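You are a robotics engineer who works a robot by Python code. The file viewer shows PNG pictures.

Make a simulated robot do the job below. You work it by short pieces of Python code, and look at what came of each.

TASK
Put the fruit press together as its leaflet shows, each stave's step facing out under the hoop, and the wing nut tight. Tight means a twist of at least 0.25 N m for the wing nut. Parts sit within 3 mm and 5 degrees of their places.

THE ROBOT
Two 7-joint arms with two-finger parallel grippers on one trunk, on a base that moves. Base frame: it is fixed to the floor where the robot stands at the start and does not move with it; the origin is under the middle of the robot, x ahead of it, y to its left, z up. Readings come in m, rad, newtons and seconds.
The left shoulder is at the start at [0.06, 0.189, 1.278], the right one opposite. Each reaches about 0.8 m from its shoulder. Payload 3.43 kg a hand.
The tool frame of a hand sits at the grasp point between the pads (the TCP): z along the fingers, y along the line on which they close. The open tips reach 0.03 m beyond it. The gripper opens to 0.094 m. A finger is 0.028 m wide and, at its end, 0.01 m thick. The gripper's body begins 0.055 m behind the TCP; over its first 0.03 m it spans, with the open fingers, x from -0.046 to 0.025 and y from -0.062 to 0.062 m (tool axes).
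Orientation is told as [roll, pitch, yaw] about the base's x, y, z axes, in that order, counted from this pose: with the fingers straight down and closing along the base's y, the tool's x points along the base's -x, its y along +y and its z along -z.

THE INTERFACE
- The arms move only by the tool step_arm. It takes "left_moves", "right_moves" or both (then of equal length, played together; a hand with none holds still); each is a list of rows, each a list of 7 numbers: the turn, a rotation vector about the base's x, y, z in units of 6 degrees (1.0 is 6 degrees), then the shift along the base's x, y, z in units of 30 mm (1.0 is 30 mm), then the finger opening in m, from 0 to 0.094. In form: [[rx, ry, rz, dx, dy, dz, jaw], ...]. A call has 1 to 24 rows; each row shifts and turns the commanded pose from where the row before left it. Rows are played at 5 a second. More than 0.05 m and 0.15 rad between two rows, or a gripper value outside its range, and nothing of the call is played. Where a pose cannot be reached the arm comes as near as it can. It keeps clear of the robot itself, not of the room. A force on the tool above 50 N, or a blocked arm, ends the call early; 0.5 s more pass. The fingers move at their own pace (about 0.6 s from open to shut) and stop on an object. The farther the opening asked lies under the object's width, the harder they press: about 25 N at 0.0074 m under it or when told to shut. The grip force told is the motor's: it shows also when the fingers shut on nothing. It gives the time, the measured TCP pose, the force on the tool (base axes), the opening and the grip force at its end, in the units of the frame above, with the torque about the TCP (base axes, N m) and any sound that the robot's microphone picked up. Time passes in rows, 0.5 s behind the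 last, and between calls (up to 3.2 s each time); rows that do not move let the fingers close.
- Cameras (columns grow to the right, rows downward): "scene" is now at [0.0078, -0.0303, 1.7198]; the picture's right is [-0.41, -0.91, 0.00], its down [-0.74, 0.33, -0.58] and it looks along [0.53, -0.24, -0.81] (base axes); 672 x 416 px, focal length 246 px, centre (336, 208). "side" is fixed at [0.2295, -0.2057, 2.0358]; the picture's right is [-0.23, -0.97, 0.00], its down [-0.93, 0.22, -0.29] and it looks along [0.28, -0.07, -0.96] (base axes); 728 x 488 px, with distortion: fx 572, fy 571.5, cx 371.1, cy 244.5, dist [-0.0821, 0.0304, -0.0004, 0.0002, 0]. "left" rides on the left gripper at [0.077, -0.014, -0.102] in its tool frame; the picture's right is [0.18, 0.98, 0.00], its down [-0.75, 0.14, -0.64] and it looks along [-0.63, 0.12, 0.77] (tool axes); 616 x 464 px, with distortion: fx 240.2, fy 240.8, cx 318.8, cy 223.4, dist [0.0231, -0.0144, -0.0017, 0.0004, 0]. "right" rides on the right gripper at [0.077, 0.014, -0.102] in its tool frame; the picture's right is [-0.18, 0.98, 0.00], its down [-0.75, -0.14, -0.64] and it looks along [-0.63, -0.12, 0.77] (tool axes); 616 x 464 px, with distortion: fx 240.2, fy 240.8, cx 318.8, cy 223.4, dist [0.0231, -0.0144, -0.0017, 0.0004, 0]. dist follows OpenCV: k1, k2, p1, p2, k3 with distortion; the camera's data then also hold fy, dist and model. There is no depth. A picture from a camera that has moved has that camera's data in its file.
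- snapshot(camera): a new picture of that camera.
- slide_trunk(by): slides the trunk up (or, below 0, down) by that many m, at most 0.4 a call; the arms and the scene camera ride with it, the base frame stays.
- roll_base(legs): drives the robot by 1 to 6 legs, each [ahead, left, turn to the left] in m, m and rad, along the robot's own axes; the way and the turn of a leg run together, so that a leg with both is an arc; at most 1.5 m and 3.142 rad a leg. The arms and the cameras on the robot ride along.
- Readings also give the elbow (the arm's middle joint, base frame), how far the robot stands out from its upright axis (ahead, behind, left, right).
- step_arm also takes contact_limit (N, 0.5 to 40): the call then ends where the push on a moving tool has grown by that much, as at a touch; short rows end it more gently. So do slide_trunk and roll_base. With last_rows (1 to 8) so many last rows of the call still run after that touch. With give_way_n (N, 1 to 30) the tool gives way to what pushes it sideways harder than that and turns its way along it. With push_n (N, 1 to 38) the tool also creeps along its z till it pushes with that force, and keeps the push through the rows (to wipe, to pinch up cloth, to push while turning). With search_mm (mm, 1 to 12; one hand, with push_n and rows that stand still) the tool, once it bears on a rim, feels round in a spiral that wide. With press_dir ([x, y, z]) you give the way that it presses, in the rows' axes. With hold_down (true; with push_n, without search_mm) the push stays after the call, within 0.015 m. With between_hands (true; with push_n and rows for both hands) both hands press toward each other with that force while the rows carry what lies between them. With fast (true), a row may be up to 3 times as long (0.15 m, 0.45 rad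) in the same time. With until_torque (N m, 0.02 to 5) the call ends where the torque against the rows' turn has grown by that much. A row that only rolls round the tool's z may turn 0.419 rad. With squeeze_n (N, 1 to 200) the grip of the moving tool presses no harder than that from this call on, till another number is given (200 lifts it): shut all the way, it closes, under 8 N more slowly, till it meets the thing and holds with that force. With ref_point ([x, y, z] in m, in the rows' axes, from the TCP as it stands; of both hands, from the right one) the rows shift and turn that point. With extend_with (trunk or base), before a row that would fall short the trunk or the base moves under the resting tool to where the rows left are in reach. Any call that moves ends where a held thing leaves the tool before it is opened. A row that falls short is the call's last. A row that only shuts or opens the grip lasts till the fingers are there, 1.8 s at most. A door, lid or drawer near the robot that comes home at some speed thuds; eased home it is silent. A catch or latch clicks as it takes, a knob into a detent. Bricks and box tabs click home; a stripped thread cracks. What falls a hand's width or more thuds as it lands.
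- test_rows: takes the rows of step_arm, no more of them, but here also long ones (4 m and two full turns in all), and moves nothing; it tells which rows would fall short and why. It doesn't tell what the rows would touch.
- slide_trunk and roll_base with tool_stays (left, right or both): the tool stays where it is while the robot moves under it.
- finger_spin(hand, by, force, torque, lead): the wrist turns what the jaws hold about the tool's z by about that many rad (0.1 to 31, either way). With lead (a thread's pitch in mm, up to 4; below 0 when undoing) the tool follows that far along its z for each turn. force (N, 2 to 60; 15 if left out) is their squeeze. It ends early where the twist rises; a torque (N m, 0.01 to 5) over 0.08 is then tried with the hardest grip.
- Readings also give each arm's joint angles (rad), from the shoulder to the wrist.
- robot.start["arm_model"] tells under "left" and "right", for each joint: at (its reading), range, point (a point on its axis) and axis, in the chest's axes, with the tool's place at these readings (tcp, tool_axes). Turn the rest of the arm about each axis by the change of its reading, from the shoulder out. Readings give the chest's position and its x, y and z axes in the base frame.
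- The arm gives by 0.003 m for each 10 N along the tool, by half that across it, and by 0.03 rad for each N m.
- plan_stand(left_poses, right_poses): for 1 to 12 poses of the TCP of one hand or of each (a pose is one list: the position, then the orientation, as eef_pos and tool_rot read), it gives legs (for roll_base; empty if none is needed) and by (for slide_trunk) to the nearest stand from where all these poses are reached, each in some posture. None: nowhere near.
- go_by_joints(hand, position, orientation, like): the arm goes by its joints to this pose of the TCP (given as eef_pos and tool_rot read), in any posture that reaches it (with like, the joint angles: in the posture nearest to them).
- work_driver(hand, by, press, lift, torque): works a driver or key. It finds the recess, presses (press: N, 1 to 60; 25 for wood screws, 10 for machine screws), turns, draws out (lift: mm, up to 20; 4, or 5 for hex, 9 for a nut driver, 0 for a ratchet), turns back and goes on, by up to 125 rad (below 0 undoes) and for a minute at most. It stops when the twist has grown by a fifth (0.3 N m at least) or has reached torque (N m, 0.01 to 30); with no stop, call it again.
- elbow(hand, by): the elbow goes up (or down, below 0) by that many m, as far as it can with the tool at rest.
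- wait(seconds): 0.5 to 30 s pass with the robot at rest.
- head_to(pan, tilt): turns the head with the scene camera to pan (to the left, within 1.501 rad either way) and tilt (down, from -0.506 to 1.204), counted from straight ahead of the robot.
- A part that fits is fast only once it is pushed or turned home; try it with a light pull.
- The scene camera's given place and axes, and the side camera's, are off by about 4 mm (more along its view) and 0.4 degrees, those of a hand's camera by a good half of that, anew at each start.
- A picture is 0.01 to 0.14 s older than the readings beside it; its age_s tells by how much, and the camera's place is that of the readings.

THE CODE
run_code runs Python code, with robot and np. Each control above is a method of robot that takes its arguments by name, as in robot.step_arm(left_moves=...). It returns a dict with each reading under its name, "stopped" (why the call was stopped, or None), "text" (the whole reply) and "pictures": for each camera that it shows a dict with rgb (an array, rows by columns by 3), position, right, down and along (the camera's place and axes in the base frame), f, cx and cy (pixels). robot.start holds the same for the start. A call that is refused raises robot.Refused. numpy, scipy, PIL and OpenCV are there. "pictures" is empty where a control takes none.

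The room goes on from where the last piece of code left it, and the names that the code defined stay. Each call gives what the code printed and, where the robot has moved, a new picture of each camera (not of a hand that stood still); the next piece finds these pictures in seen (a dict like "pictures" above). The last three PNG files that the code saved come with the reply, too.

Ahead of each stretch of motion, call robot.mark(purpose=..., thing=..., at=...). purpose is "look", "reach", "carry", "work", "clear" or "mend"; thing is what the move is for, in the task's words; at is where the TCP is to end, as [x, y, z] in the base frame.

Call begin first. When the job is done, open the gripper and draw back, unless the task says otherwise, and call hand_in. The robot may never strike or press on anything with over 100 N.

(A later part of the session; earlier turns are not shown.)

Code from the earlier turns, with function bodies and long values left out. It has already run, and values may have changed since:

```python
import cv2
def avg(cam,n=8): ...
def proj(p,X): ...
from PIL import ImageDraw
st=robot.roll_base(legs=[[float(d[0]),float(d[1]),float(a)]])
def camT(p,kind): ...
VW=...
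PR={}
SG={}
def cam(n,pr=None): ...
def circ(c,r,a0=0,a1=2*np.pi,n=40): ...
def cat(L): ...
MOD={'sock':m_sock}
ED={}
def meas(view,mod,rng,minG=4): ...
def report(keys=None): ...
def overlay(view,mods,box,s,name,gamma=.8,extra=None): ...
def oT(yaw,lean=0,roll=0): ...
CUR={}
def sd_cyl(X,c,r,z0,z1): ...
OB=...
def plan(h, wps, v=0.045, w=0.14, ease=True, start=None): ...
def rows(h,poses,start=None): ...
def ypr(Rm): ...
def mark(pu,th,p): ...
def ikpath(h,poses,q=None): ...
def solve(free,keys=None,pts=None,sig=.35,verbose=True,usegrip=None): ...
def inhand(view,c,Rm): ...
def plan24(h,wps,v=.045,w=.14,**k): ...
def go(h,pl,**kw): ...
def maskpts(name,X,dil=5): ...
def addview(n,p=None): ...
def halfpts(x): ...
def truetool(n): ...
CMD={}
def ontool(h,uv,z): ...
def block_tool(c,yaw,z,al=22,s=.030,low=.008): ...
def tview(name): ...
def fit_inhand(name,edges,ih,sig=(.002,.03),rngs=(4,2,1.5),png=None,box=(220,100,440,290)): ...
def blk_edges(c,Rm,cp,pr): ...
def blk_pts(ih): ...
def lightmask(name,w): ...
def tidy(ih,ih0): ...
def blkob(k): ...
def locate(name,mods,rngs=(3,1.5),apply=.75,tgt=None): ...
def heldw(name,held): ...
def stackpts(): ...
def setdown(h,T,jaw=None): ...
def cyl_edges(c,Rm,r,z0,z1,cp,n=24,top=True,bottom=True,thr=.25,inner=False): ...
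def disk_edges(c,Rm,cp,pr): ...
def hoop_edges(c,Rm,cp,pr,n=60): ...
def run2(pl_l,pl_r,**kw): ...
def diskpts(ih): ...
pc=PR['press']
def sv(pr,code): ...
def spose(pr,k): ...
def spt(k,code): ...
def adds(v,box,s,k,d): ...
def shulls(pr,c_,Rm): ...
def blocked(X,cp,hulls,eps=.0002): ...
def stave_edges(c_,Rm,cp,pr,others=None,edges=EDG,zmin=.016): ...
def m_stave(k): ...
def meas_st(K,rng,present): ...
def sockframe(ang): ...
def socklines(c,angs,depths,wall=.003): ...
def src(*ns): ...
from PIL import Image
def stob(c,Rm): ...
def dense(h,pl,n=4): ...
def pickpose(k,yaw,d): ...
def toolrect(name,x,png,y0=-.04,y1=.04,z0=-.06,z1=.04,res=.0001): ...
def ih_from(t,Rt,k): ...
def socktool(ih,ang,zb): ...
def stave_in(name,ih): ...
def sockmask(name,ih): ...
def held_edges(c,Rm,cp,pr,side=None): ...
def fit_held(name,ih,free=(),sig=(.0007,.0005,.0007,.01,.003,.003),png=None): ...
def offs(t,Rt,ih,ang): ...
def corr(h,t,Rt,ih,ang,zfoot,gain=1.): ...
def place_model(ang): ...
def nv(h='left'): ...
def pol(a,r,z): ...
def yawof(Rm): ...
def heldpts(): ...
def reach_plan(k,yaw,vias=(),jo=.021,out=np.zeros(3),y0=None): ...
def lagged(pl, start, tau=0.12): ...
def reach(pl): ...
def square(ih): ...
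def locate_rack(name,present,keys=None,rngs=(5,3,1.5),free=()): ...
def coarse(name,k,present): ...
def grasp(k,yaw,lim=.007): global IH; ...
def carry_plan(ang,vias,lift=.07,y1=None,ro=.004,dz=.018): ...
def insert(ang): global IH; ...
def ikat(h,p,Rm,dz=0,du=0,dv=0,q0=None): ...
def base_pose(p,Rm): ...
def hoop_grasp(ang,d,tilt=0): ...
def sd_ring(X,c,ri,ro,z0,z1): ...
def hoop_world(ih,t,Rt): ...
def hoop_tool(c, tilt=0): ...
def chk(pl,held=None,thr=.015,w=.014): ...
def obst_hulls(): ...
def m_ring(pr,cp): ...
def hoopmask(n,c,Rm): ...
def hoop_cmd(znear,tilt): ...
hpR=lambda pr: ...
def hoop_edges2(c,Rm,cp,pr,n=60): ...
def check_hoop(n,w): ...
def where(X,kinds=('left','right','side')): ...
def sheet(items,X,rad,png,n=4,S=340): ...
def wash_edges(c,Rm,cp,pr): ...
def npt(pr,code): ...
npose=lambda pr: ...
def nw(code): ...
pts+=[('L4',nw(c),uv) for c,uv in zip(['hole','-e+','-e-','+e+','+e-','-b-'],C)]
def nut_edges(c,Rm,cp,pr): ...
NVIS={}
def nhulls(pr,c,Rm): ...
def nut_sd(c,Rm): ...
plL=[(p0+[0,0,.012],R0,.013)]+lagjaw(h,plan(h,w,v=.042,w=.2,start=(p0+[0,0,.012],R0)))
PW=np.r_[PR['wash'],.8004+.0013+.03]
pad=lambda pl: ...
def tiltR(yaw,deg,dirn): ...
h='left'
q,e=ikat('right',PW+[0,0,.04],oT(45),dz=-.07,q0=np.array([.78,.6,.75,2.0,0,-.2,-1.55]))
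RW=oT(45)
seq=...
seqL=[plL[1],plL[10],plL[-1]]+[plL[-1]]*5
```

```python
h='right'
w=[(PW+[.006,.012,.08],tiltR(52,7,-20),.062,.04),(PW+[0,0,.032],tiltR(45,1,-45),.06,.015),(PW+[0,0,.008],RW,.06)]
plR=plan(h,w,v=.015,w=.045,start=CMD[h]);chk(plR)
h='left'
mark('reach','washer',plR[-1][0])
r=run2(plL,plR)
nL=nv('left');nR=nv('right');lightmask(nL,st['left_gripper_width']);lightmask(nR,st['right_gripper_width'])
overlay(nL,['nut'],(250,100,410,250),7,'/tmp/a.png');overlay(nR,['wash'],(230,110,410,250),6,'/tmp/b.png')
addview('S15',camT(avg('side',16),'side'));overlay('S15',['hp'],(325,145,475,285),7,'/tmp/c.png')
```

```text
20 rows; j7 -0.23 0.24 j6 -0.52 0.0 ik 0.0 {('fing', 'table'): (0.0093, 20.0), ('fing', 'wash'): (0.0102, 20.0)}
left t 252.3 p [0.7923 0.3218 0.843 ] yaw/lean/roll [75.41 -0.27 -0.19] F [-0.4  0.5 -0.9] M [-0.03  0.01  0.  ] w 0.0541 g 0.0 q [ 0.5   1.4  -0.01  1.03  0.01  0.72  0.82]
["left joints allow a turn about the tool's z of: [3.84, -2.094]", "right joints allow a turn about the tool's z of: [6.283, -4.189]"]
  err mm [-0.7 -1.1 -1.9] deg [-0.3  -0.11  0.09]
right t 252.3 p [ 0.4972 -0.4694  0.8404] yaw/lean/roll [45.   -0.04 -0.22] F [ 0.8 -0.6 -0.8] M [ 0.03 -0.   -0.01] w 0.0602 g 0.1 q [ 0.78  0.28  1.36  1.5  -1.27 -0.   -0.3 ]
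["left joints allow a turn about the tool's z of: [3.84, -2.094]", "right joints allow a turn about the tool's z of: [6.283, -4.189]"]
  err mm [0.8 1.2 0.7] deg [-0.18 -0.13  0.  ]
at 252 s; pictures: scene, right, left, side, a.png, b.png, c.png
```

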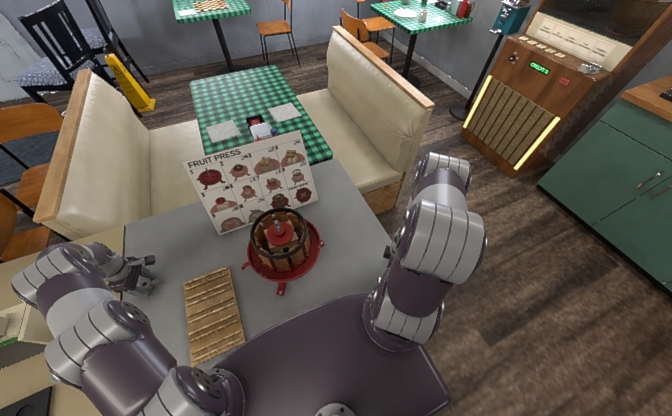

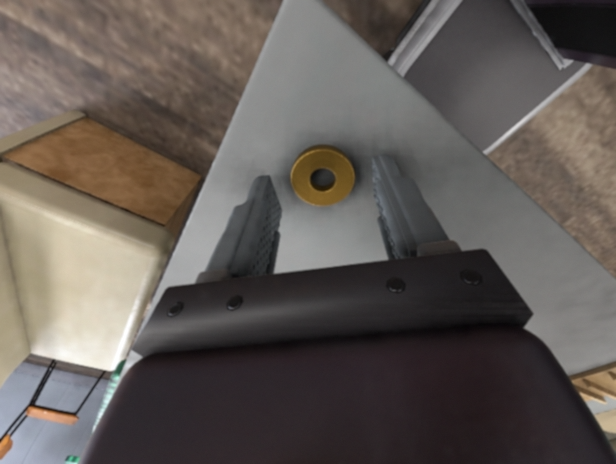

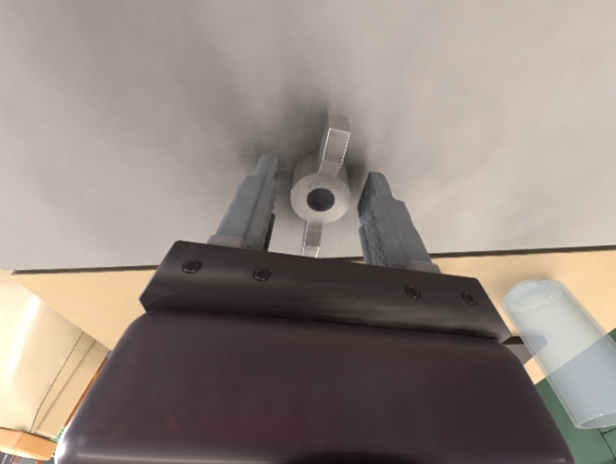

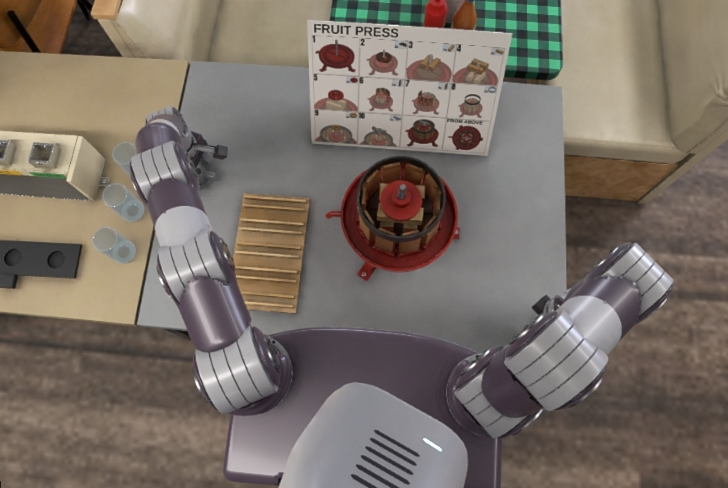

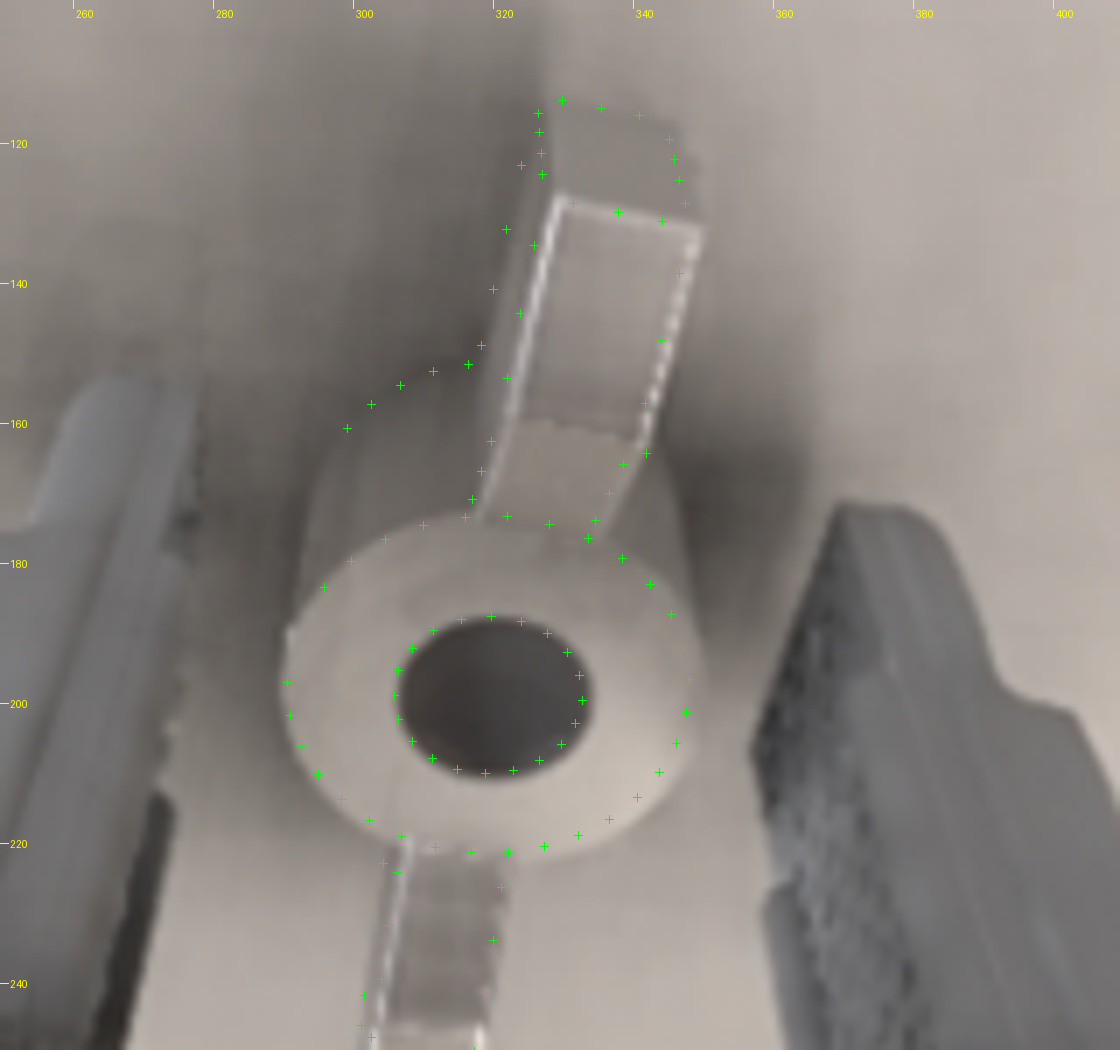

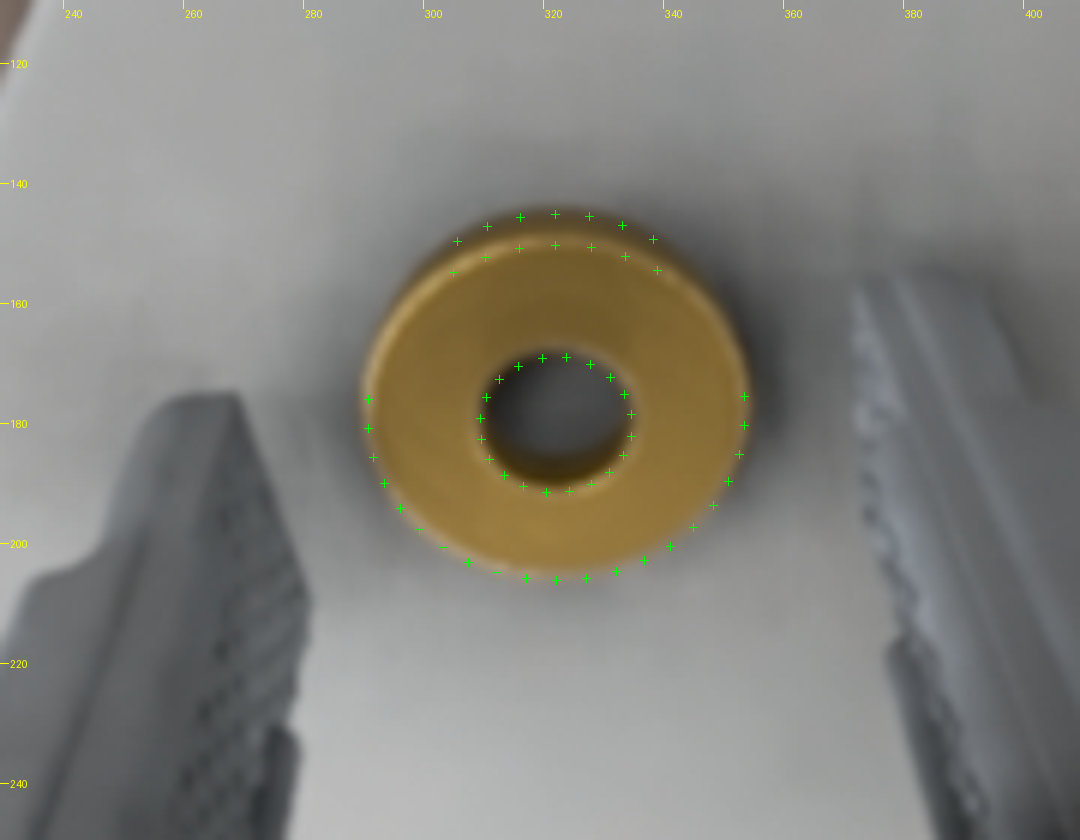

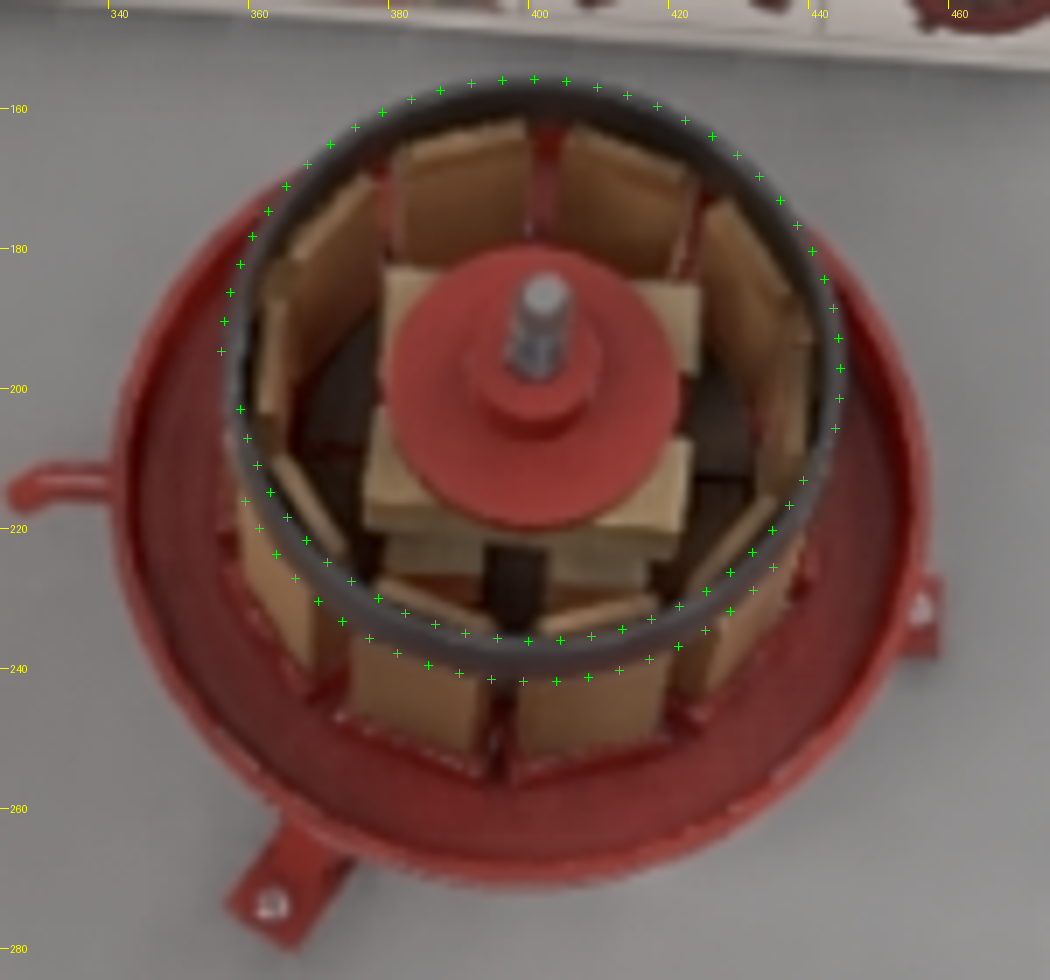

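```python
SG['ndim']=(PR['ndim'].copy(),np.array([.0006,.001,.0005,.0003,.001,.001,.0005,.001,.001]))
SG['v_'+nL]=(np.zeros(6),np.r_[np.ones(3)*.0007,np.ones(3)*.0015]);SG['v_'+nR]=SG['v_'+nL]
VW[nL]['mask'][246:]=1
K=[(nL,'nut')]
for rng in(3,2,1.5):
    NVIS.clear();meas(nL,'nut',rng,2.5);solve(['nut','ndim','v_'+nL,'v_Lx19','v_L4'],K,pts,verbose=rng==1.5)
report(K);del ED[K[0]]
tL,RtL=truetool(nL);print('left',tL,ypr(RtL),'nut',PR['nut'][:2],np.degrees(PR['nut'][2]))
K=[(nR,'wash')];SG['wdim']=(PR['wdim'].copy(),np.array([.0003,.0004,.0003]))
for rng in(3,2,1.5):
    meas(nR,'wash',rng,3);solve(['wash','wdim','v_'+nR],K,[],verbose=rng==1.5)
report(K);del ED[K[0]]
tR,RtR=truetool(nR);print('right',tR,ypr(RtR),'wash',PR['wash'])
overlay(nL,['nut'],(270,100,390,250),7,'/tmp/a.png')
```

```text
nut [0.7926 0.3226 1.3109] +- [0.0004 0.0005 0.0027]
ndim [0.0178 0.0296 0.0082 0.005  0.0293 0.0392 0.0445 0.0172 0.0077] +- [0.0001 0.0005 0.0001 0.0001 0.0006 0.0005 0.0002 0.0006 0.0007]
Lx60 nut 86 0.13 | 
left [0.7922 0.3213 0.8428] [75.42 -0.27 -0.2 ] nut [0.7926 0.3226] 75.10643409995403
wash [ 0.4959 -0.471 ] +- [0.0008 0.0008]
wdim [0.02   0.0072 0.008 ] +- [0.0001 0.0003 0.0001]
Rx61 wash 55 0.20 | 
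right [ 0.4973 -0.469   0.8404] [45.   -0.03 -0.22] wash [ 0.4959 -0.471 ]
at 252 s; pictures: a.png
```

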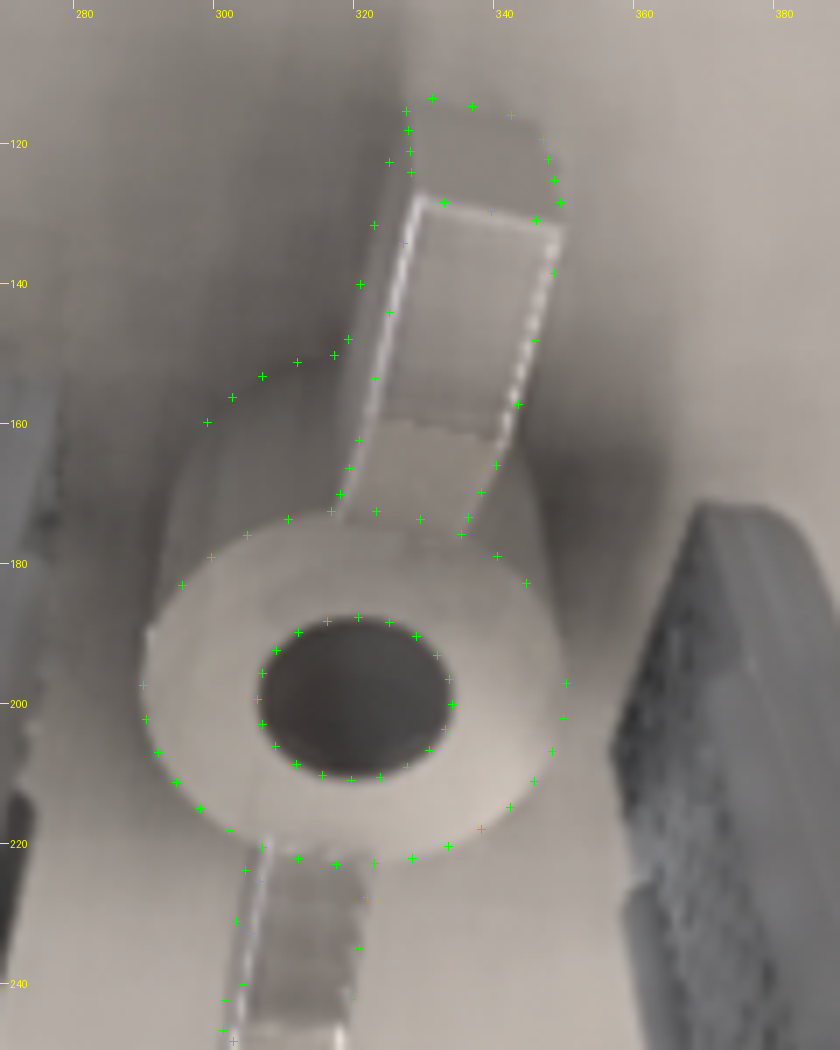

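```python
NY=np.degrees(PR['nut'][2]);RN=oT(NY);PN=np.r_[PR['nut'][:2],.8004+.010+.03];PW=np.r_[PR['wash'],.8004+.002+.03]
CMD['left']=(tL.copy(),CMD['left'][1]);CMD['right']=(tR.copy(),CMD['right'][1]);bL=CUR['left'][0]-tL;bR=CUR['right'][0]-tR
mark('reach','washer',PW)
r=run2([(PN,RN,.05),(PN,RN,.046),(PN,RN,.044),(PN,RN,0),(PN,RN,0)],[(PW+[0,0,.003],RW,.056),(PW,RW,.052),(PW,RW,.048),(PW,RW,0),(PW,RW,0)])
CMD['left']=(.5*(CUR['left'][0]+PN+bL),CMD['left'][1]);CMD['right']=(.5*(CUR['right'][0]+PW+bR),CMD['right'][1])
nL=nv('left');nR=nv('right')
def nomask(n,y=330):
    m=np.zeros(VW[n]['rgb'].shape[:2],bool);m[y:]=1;VW[n]['mask']=m
lightmask(nR,st['right_gripper_width']+.002);lightmask(nL,st['left_gripper_width']+.002);VW[nL]['mask'][246:]=1
WIH=fit_inhand(nR,wash_edges,inhand(nR,np.r_[PR['wash'],.8004],np.eye(3)),sig=(.001,.006),png='/tmp/b.png',box=(240,110,410,250));print('washer',WIH[0],np.degrees(WIH[1][:2,2]))
NVIS.clear();NIH=fit_inhand(nL,nut_edges,inhand(nL,*npose(PR)),sig=(.001,.006),png='/tmp/a.png',box=(240,100,410,260));print('nut',NIH[0],np.degrees(NIH[1][:2,2]),np.degrees(NIH[1][1,0]))
```

```text
left t 254.6 p [0.7931 0.3233 0.841 ] yaw/lean/roll [75.07  0.05  0.17] F [0.2 1.4 0.9] M [0.01 0.04 0.01] w 0.0357 g 25.0 q [ 0.5   1.41 -0.01  1.02 -0.    0.72  0.82]
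['left_mean force: [-0.3, 0.1, 0.39]', 'right_mean force: [-0.05, 0.26, 0.18]', "left joints allow a turn about the tool's z of: [3.84, -2.094]", "right joints allow a turn about the tool's z of: [6.283, -4.189]"]
  err mm [0.5 0.8 0.6] deg [ 0.09  0.16 -0.04]
right t 254.6 p [ 0.4964 -0.4703  0.8314] yaw/lean/roll [45.13 -0.23  0.01] F [-0.7 -0.   0. ] M [-0.04 -0.    0.01] w 0.0387 g 24.6 q [ 0.78  0.3   1.38  1.46 -1.27  0.   -0.31]
['left_mean force: [-0.3, 0.1, 0.39]', 'right_mean force: [-0.05, 0.26, 0.18]', "left joints allow a turn about the tool's z of: [3.84, -2.094]", "right joints allow a turn about the tool's z of: [6.283, -4.189]"]
  err mm [ 0.5  0.8 -1. ] deg [-0.16  0.17  0.13]
ih [-0.001   0.0003 -0.     -0.0004  0.001  -0.    ] +- [0.0003 0.0001 0.0004 0.0057 0.0055 0.006 ]
T ih 50 0.25 | 
washer [ 0.     -0.0002  0.0314] [ 0.1749 -0.0131]
ih [-0.0005 -0.0002 -0.0007 -0.0018 -0.001  -0.0022] +- [0.0003 0.0001 0.0003 0.0045 0.0044 0.0024]
T ih 83 0.16 | 
nut [-0.0002 -0.      0.04  ] [0.0129 0.071 ] 0.16286204412090224
at 255 s; pictures: scene, right, left, side, b.png, a.png
```

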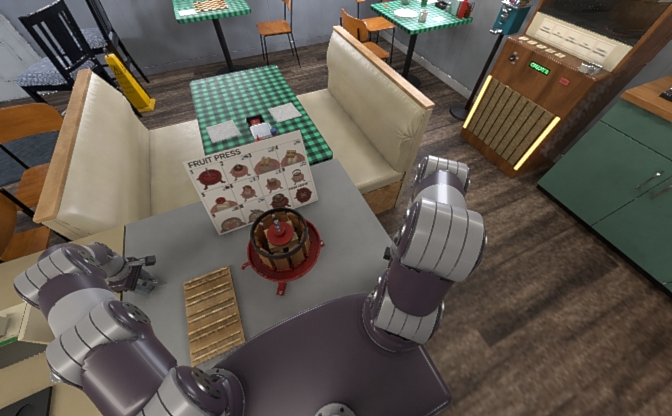

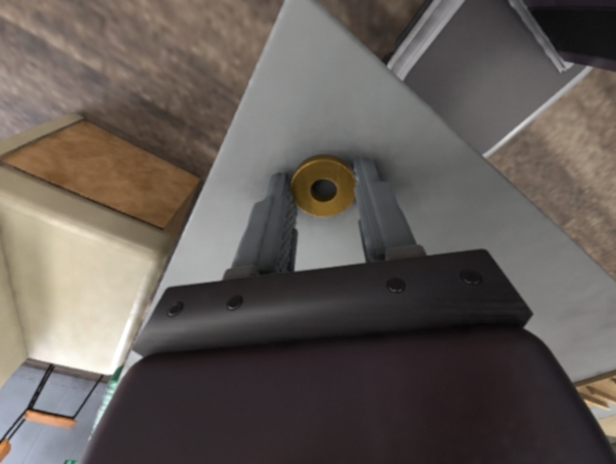

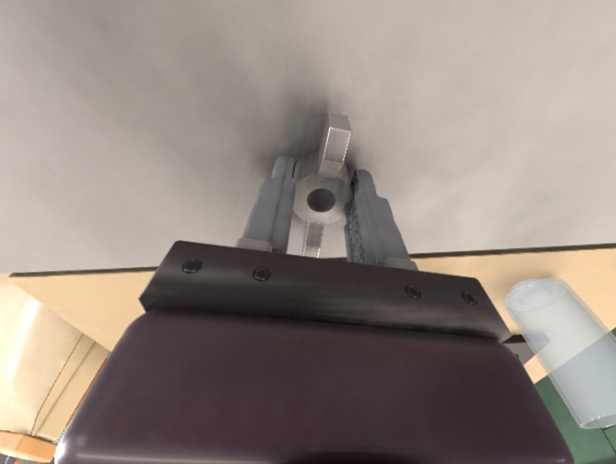

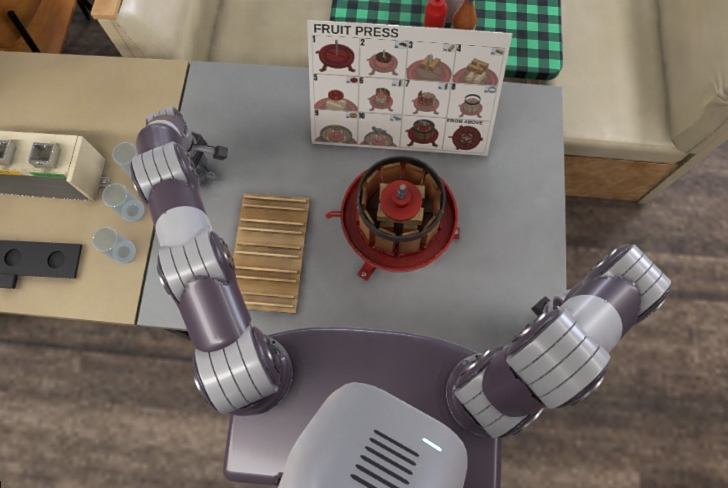

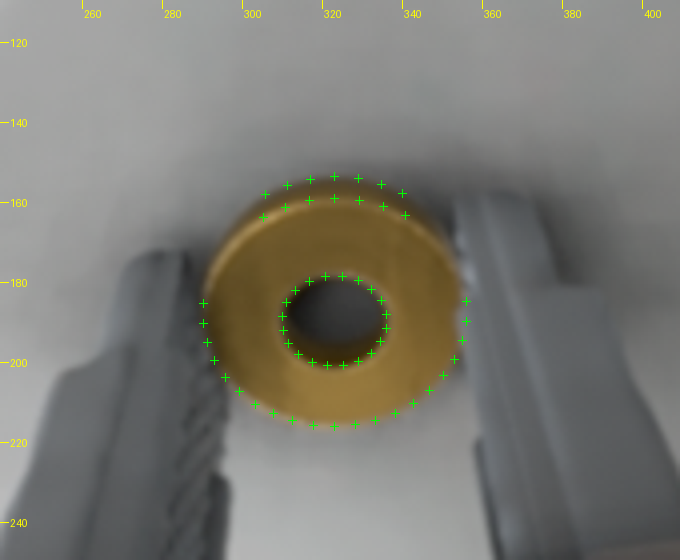

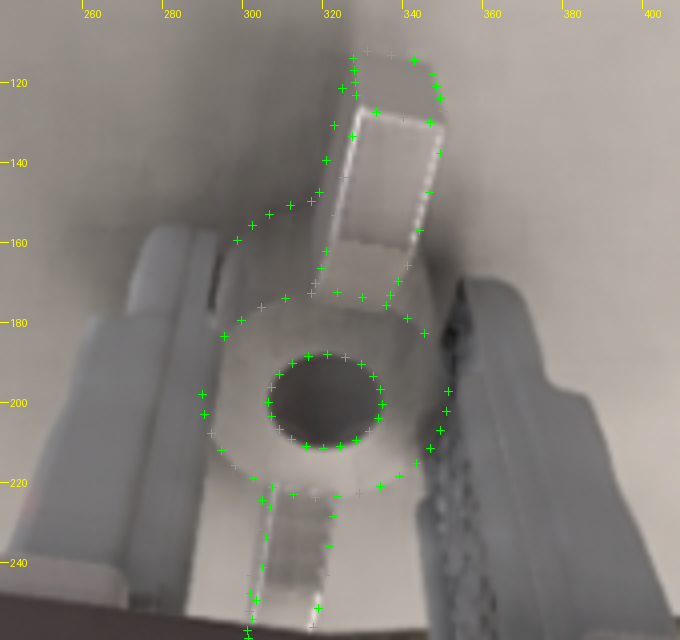

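```python
h='right';OB.pop('wash',None);OB.pop('nut',None)
WPTS=np.concatenate([circ([0,0,z],.02,n=24)[0] for z in(0,.0075)])
RW2=oT(30)
Tp=np.r_[pc[:2],1.046]-RW2@WIH[0]
p0=CMD[h][0]
pl=plan24(h,[(p0+[0,0,.06],RW,0,.035),(np.array([.57,-.35,1.02]),oT(40),0,.07),(np.array([.66,-.205,1.10]),oT(32),0,.04),(Tp+[0,0,.018],RW2,0,.014),(Tp,RW2,0)],v=.033,start=CMD[h])
chk(pl,WPTS@WIH[1].T+WIH[0],.04,.039);print(ikpath(h,pl).round(2))
print(robot.test_rows(right_moves=rows(h,pl,CMD[h]))['text'])
```

```text
18 rows; j7 -1.04 -0.09 j6 -0.0 0.75 ik 0.0001 {('fing', 'table'): (0.0022, 0.2), ('fing', 'screw'): (0.0118, 18.0), ('held', 'table'): (0.0009, 0.2), ('held', 'screw'): (0.0119, 18.5)}
[[ 0.79  0.27  1.31  1.56 -1.27  0.   -0.31  0.  ]
 [ 0.78  0.24  1.16  1.74 -1.27 -0.   -0.3   0.  ]
 [ 0.71  0.22  1.01  1.9  -1.23 -0.   -0.26  0.  ]
 [ 0.61  0.23  0.87  2.04 -1.17 -0.   -0.21  0.  ]
 [ 0.51  0.28  0.67  2.19 -1.12 -0.   -0.15  0.  ]
 [ 0.41  0.39  0.38  2.37 -1.06 -0.   -0.09  0.  ]
 [ 0.31  0.33  0.34  2.39  0.    0.08 -1.04  0.  ]
 [ 0.21  0.28  0.3   2.39  0.    0.17 -0.92  0.  ]
 [ 0.11  0.26  0.25  2.37  0.    0.26 -0.8   0.  ]
 [ 0.02  0.25  0.22  2.34  0.    0.34 -0.69  0.  ]
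 [-0.07  0.25  0.18  2.29  0.    0.42 -0.57  0.  ]
 [-0.14  0.26  0.15  2.23  0.    0.5  -0.47  0.  ]
 [-0.21  0.28  0.11  2.16  0.    0.58 -0.38  0.  ]
 [-0.28  0.32  0.08  2.09  0.    0.65 -0.3   0.  ]
 [-0.33  0.38  0.06  2.    0.    0.71 -0.22  0.  ]
 [-0.38  0.45  0.04  1.9   0.    0.75 -0.16  0.  ]
 [-0.41  0.51  0.04  1.85 -0.    0.75 -0.12  0.  ]
 [-0.41  0.52  0.05  1.85 -0.    0.72 -0.12  0.  ]]
every row is in reach
at 255 s; pictures: scene, side
```

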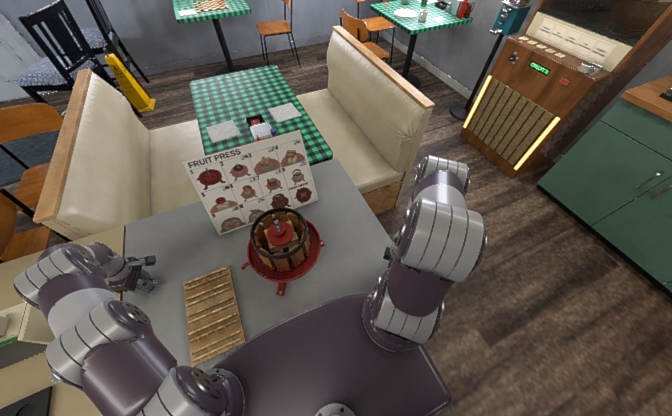

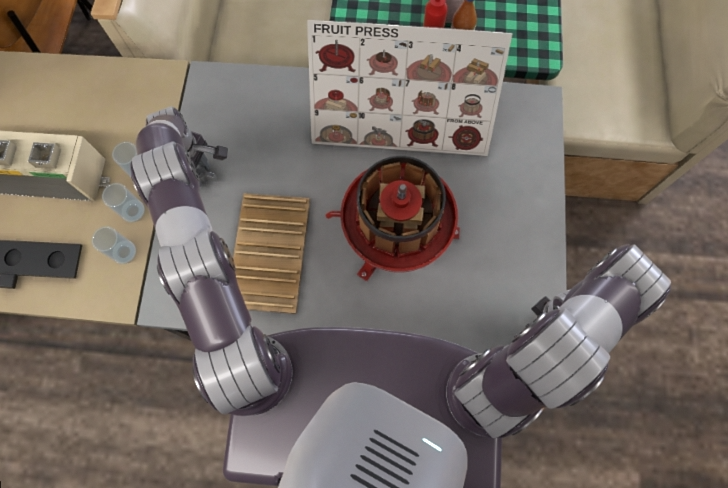

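```python
PR['stop']=np.r_[pc[:2],1.039,.005];MOD['stop']=lambda pr,cp:(lambda P_,T_:(P_,T_,0*P_,np.ones(len(P_),bool)))(*circ(pr['stop'][:3],pr['stop'][3],n=24))
SV=['Lx57','Lx58','Lx46','Lx51','Lx29','Lx33','L10','Lx21','Lx37','Lx41','Lx25']
K=[(v_,'stop') for v_ in SV]
for v_ in SV:nomask(v_)
for rng in(4,2.5,1.5):
    for v_,m in K:meas(v_,m,rng,3)
    solve(['stop'],K,[],verbose=True)
report(K)
for k in K:del ED[k]
def screwstrip(v_,res=.0001):
    c=cam(v_);d=c['position']-np.r_[pc[:2],0];d[2]=0;d/=np.linalg.norm(d);e=np.array([-d[1],d[0],0])
    A=np.radians(np.linspace(-80,80,220));zz=np.arange(1.045,.992,-res)
    X=np.r_[pc[:2],0]+.0075*(np.cos(A)[None,:,None]*d+np.sin(A)[None,:,None]*e)+zz[:,None,None]*np.array([0,0,1])
    uv=proj(c,X.reshape(-1,3)).astype(np.float32).reshape(len(zz),len(A),2)
    im=Image.fromarray(cv2.remap(c['rgb'],uv[...,0],uv[...,1],cv2.INTER_CUBIC));dr=ImageDraw.Draw(im)
    for z in np.arange(.995,1.045,.005):y=(1.045-z)/res;dr.line([0,y,10,y],fill=(255,255,0));dr.text((12,y-5),'%.3f'%z,fill=(255,255,0))
    return im
ims=[screwstrip(v_) for v_ in['L11','Lx18','Lx30','Lx34','Lx59']];W=Image.new('RGB',(220*5,ims[0].height))
for i,a in enumerate(ims):W.paste(a,(220*i,0))
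W.resize((1540,int(W.height*1.4))).save('/tmp/a.png');overlay('Lx57',['stop'],(410,170,510,270),9,'/tmp/b.png')
```

```text
stop [ 0.6993 -0.148   1.0385  0.0042] +- [0.0001 0.     0.     0.    ]
stop [ 0.7001 -0.1482  1.0381  0.004 ] +- [0. 0. 0. 0.]
stop [ 0.7003 -0.1481  1.0379  0.004 ] +- [0. 0. 0. 0.]
Lx57 stop 18 0.52 | Lx58 stop 20 0.48 | Lx46 stop 15 0.44 | Lx51 stop 14 0.66 | Lx29 stop 10 0.54 | Lx33 stop 11 0.69 | L10 stop 18 0.58 | Lx21 stop 17 0.49 | Lx37 stop 21 0.80 | Lx41 stop 21 0.40 | Lx25 stop 13 0.71 |
at 255 s; pictures: a.png, b.png
```

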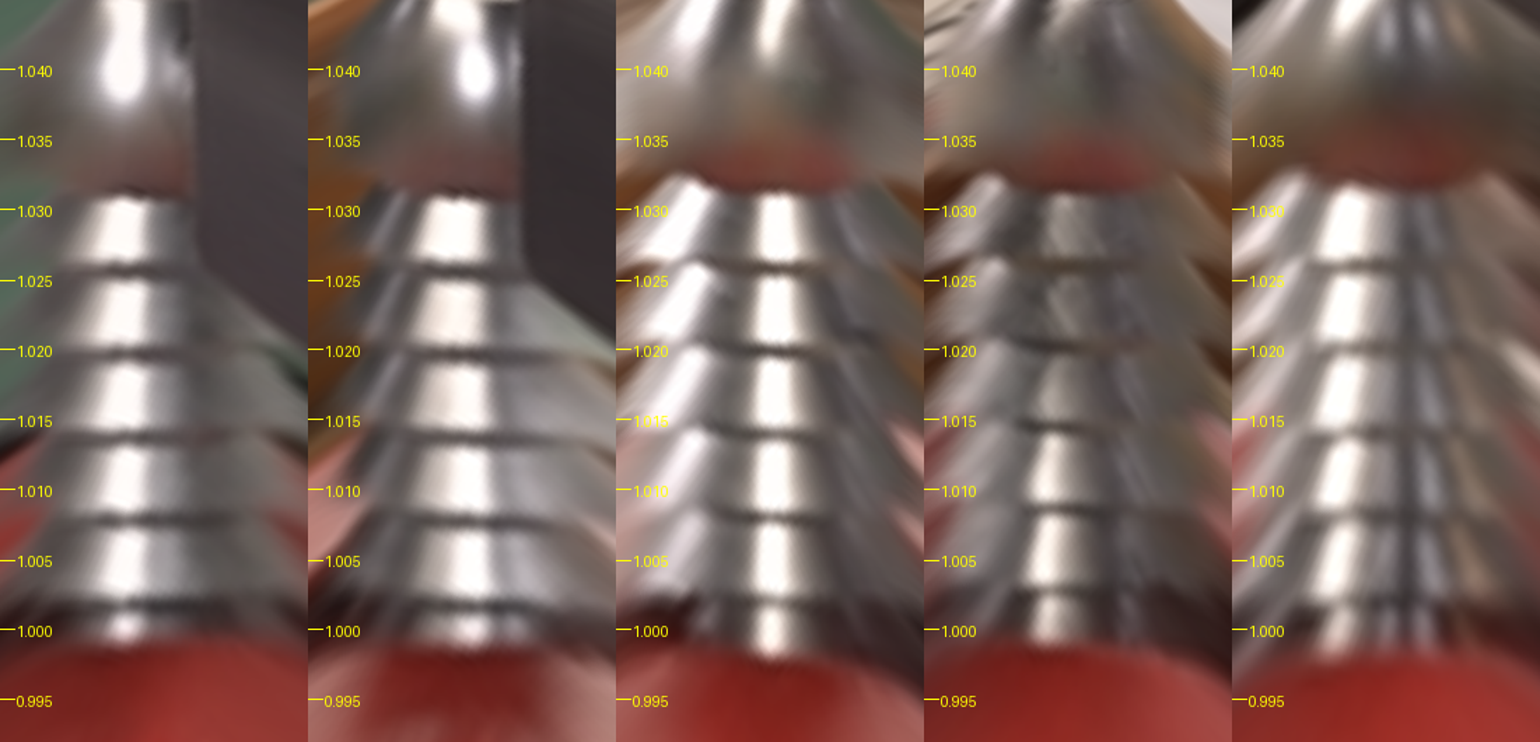

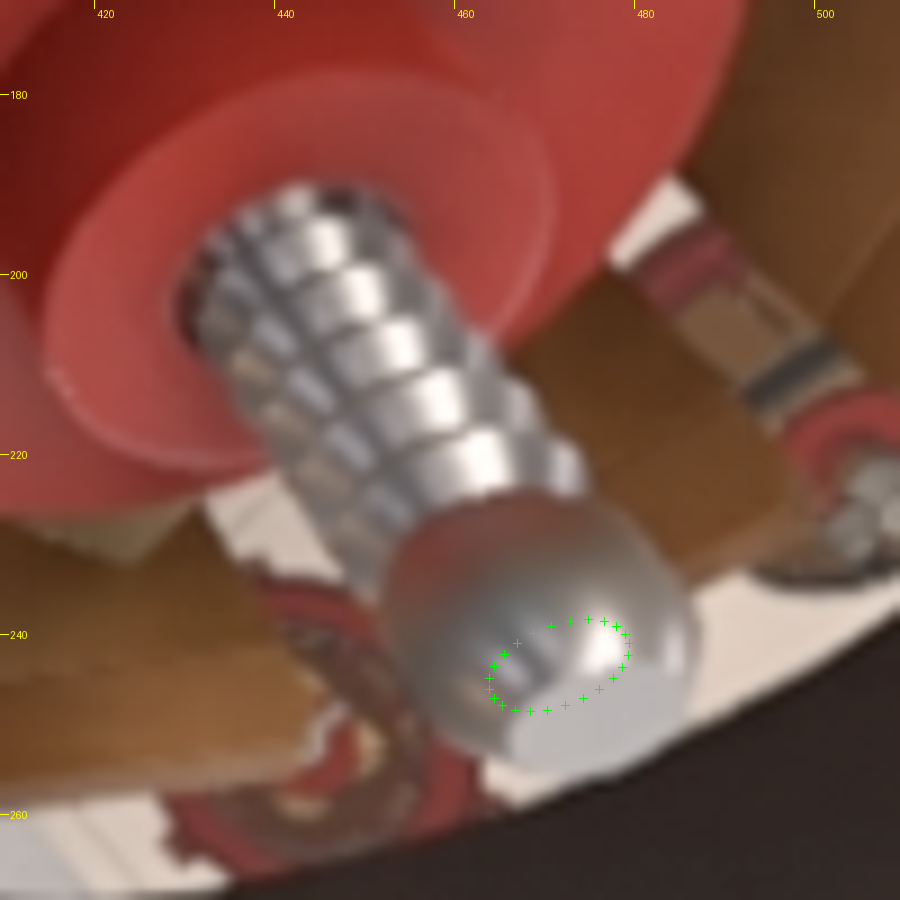

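```python
PR['stop']=np.r_[pc[:2],1.045,.005]
for rng in(3,2,1.5):
    for v_,m in K:meas(v_,m,rng,3)
    solve(['stop'],K,[],verbose=True)
report(K)
for k in K:del ED[k]
ims=[]
for v_ in['Lx57','Lx46','Lx29','L10','Lx21','Lx25']:
    u=proj(cam(v_),PR['stop'][:3])[0].round().astype(int);overlay(v_,['stop'],(u[0]-30,u[1]-40,u[0]+30,u[1]+20),7,'/tmp/t.png',extra=circ(np.r_[pc[:2],1.036],.0075,n=16)[0]);ims.append(Image.open('/tmp/t.png').copy())
W=Image.new('RGB',(420*3,840))
for i,a in enumerate(ims):W.paste(a,(420*(i%3),420*(i//3)))
W.save('/tmp/a.png')
```

```text
stop [ 0.6987 -0.1471  1.0441  0.005 ] +- [0. 0. 0. 0.]
stop [ 0.6987 -0.1472  1.0441  0.0051] +- [0. 0. 0. 0.]
stop [ 0.6987 -0.1472  1.044   0.0051] +- [0. 0. 0. 0.]
Lx57 stop 21 0.30 | Lx58 stop 23 0.35 | Lx46 stop 24 0.19 | Lx51 stop 23 0.52 | Lx29 stop 22 0.12 | Lx33 stop 24 0.50 | L10 stop 23 0.61 | Lx21 stop 19 0.51 | Lx37 stop 20 0.44 | Lx41 stop 21 0.46 | Lx25 stop 19 0.28 |
at 255 s; pictures: t.png, a.png
```

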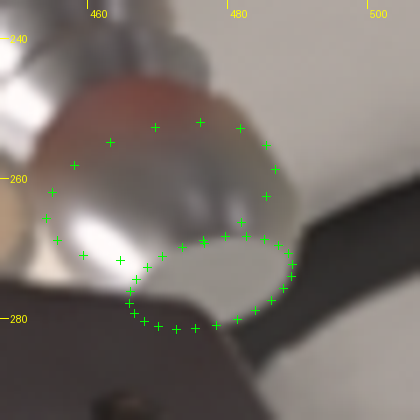

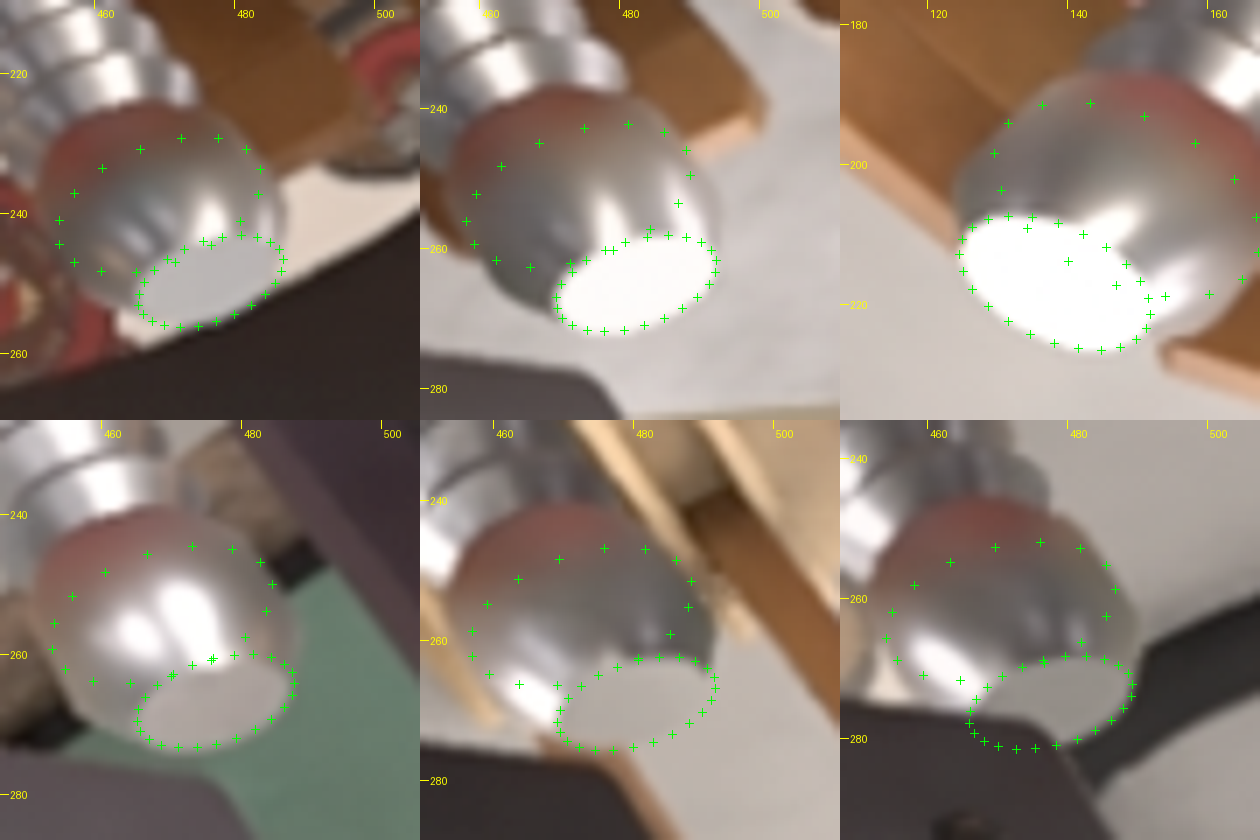

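```python
h='right';ZTOP=1.044;OB['screw']=lambda X:sd_cyl(X,pc,.008,.89,1.044)
Tp=np.r_[pc[:2],1.051]-RW2@WIH[0]
pl=plan24(h,[(p0+[0,0,.06],RW,0,.035),(np.array([.57,-.35,1.02]),oT(40),0,.07),(np.array([.66,-.205,1.105]),oT(32),0,.04),(Tp+[0,0,.018],RW2,0,.014),(Tp,RW2,0)],v=.033,start=CMD[h])
chk(pl,WPTS@WIH[1].T+WIH[0],.04,.039)
mark('carry','washer',Tp);go(h,pl)
nR=nv('right');lightmask(nR,st['right_gripper_width']+.002)
WIH2=fit_inhand(nR,wash_edges,WIH,sig=(.001,.02));print('washer',WIH2[0],np.degrees(WIH2[1][:2,2]))
overlay(nR,['dskp','hp','stop'],(170,0,470,280),4,'/tmp/a.png')
```

```text
18 rows; j7 -1.03 -0.09 j6 -0.0 0.76 ik 0.0001 {('fing', 'table'): (0.0022, 0.2), ('fing', 'screw'): (0.0141, 18.0), ('held', 'table'): (0.0009, 0.2), ('held', 'screw'): (0.0139, 18.0)}
right t 260.1 p [ 0.6985 -0.1467  1.0841] yaw/lean/roll [29.86 -0.11 -0.25] F [-0.3 -0.3 -1.5] M [-0.   -0.06  0.  ] w 0.0387 g 24.6 q [-0.41  0.63 -0.22  1.98 -0.01  0.74 -0.12]
["right joints allow a turn about the tool's z of: [3.142, -2.793]"]
  err mm [-0.1  0.2  1.7] deg [-0.27 -0.02 -0.14]
ih [-0.0001 -0.0001 -0.0005  0.0127 -0.0359  0.0001] +- [0.0003 0.0001 0.0005 0.0132 0.011  0.02  ]
T ih 48 0.18 | 
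washer [-0.0001 -0.0003  0.0308] [2.2315 0.7125]
at 260 s; pictures: scene, right, side, a.png
```

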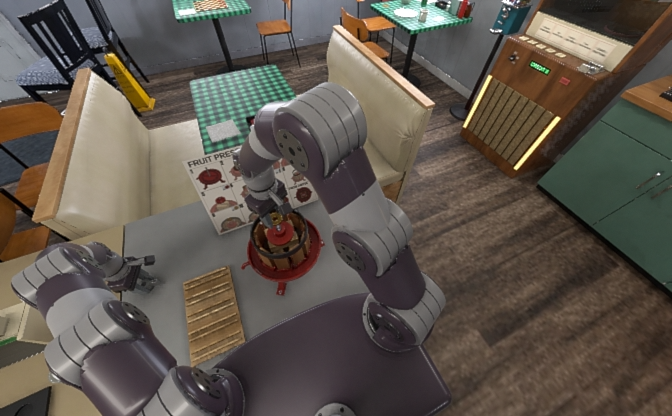

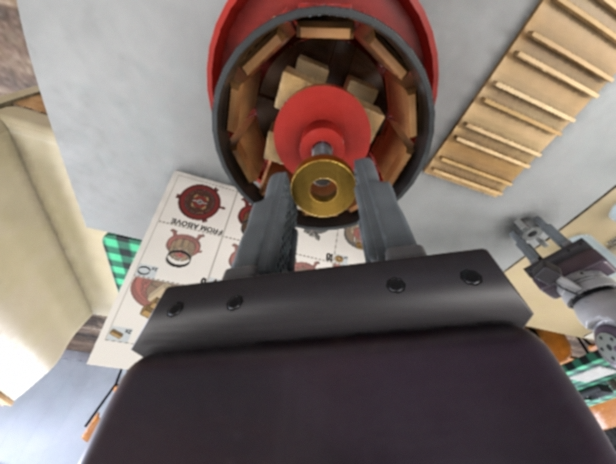

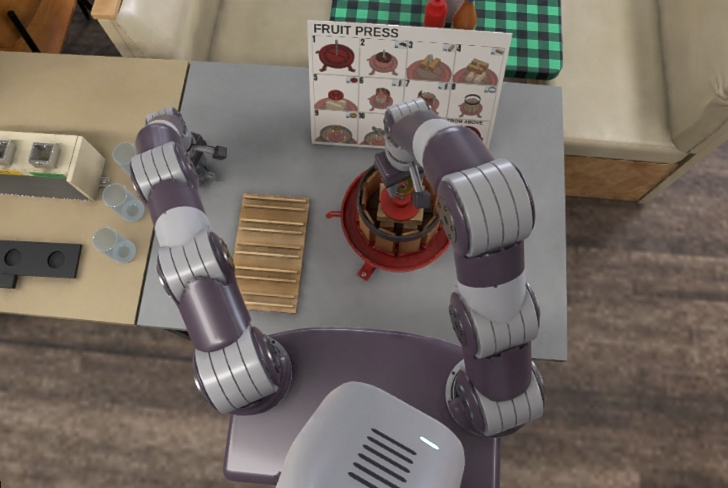

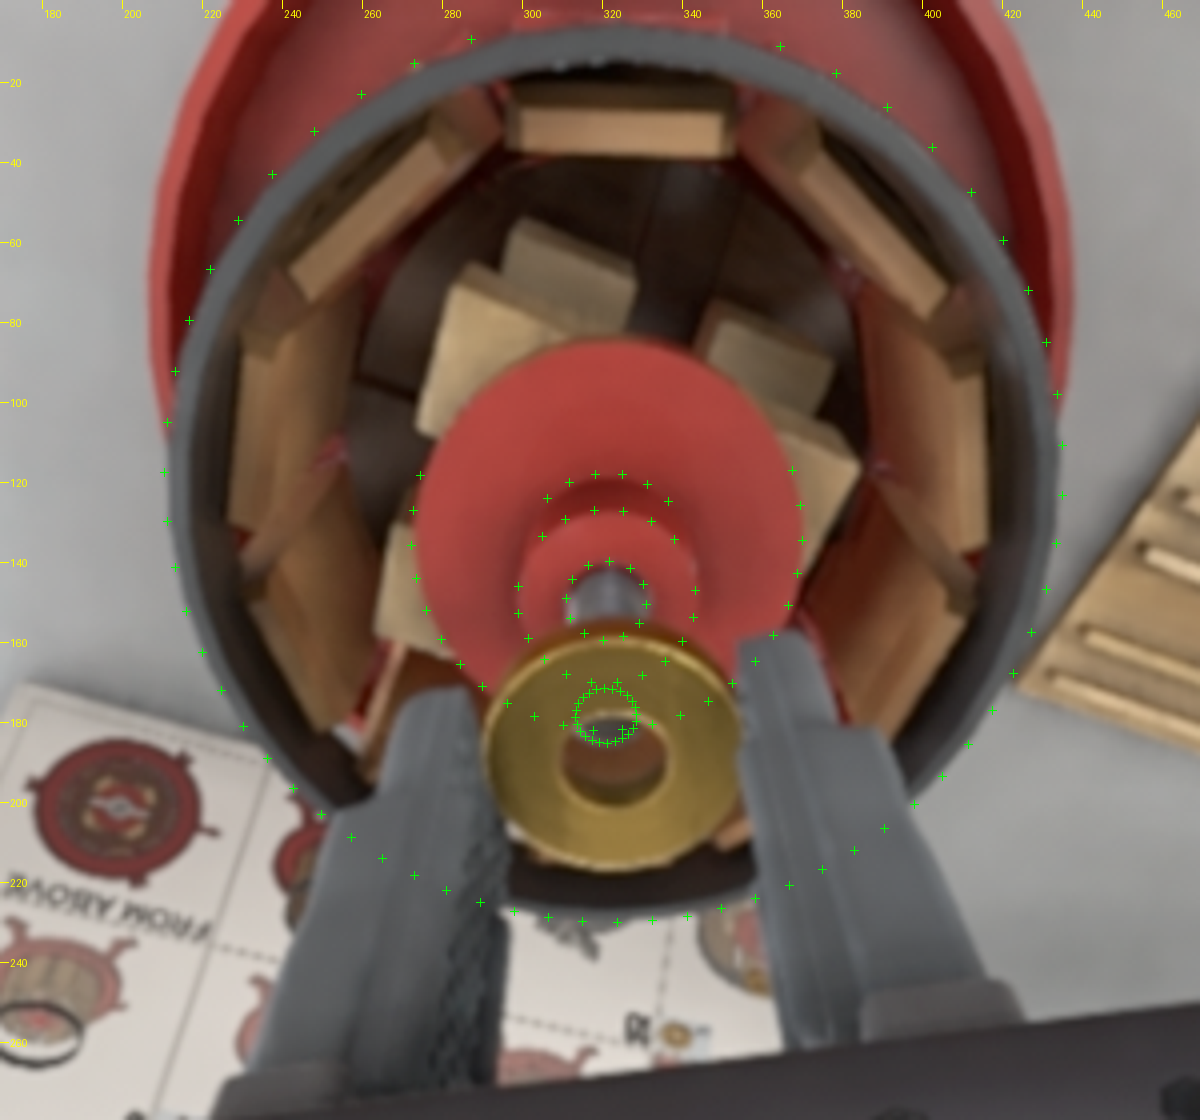

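```python
def m_dk(pr,cp):
    R_,hh,r,H,rh=pr['ddim'];c=pr['dskp'];P1,T1=circ(c+[0,0,hh],R_,n=40);P2,T2=circ(c+[0,0,H],r,n=24)
    return cat([(P1,T1,0*P1,np.ones(40,bool)),(P2,T2,0*P2,np.ones(24,bool))])
MOD['dk']=m_dk
PR['hp']=np.r_[pc[0]-.0001,pc[1]+.0006,.971,0,0]
lightmask(nR,st['right_gripper_width']+.002);maskpts(nR,heldw(nR,WPTS@WIH[1].T+WIH[0]),4);m1=VW[nR]['mask'].copy()
for mods in(['dk'],['hp'],['dk','hp']):
    PR['v_'+nR][:]=0;t,Rt=locate(nR,mods,rngs=(3,2,1.5),apply=0);c=t+Rt@WIH[0];print('   washer off',((c[:2]-pc[:2])*1e3).round(2),c[2].round(4))
overlay(nR,['dk','stop'],(270,110,380,230),9,'/tmp/a.png')
```

```text
located [ 0.6973 -0.1464  1.0838] [29.85 -0.15 -0.26] vs read [-1.2  0.3 -0.3] Rx64 dk 42 0.30 | 
   washer off [-1.26  0.38] 1.0524
located [ 0.6967 -0.1464  1.0833] [29.86 -0.1  -0.27] vs read [-1.8  0.3 -0.8] Rx64 hp 40 0.16 | 
   washer off [-1.84  0.37] 1.0519
located [ 0.6971 -0.1464  1.0834] [29.86 -0.16 -0.25] vs read [-1.4  0.3 -0.6] Rx64 dk 38 0.37 | Rx64 hp 42 0.24 | 
   washer off [-1.5   0.37] 1.0521
at 260 s; pictures: a.png
```

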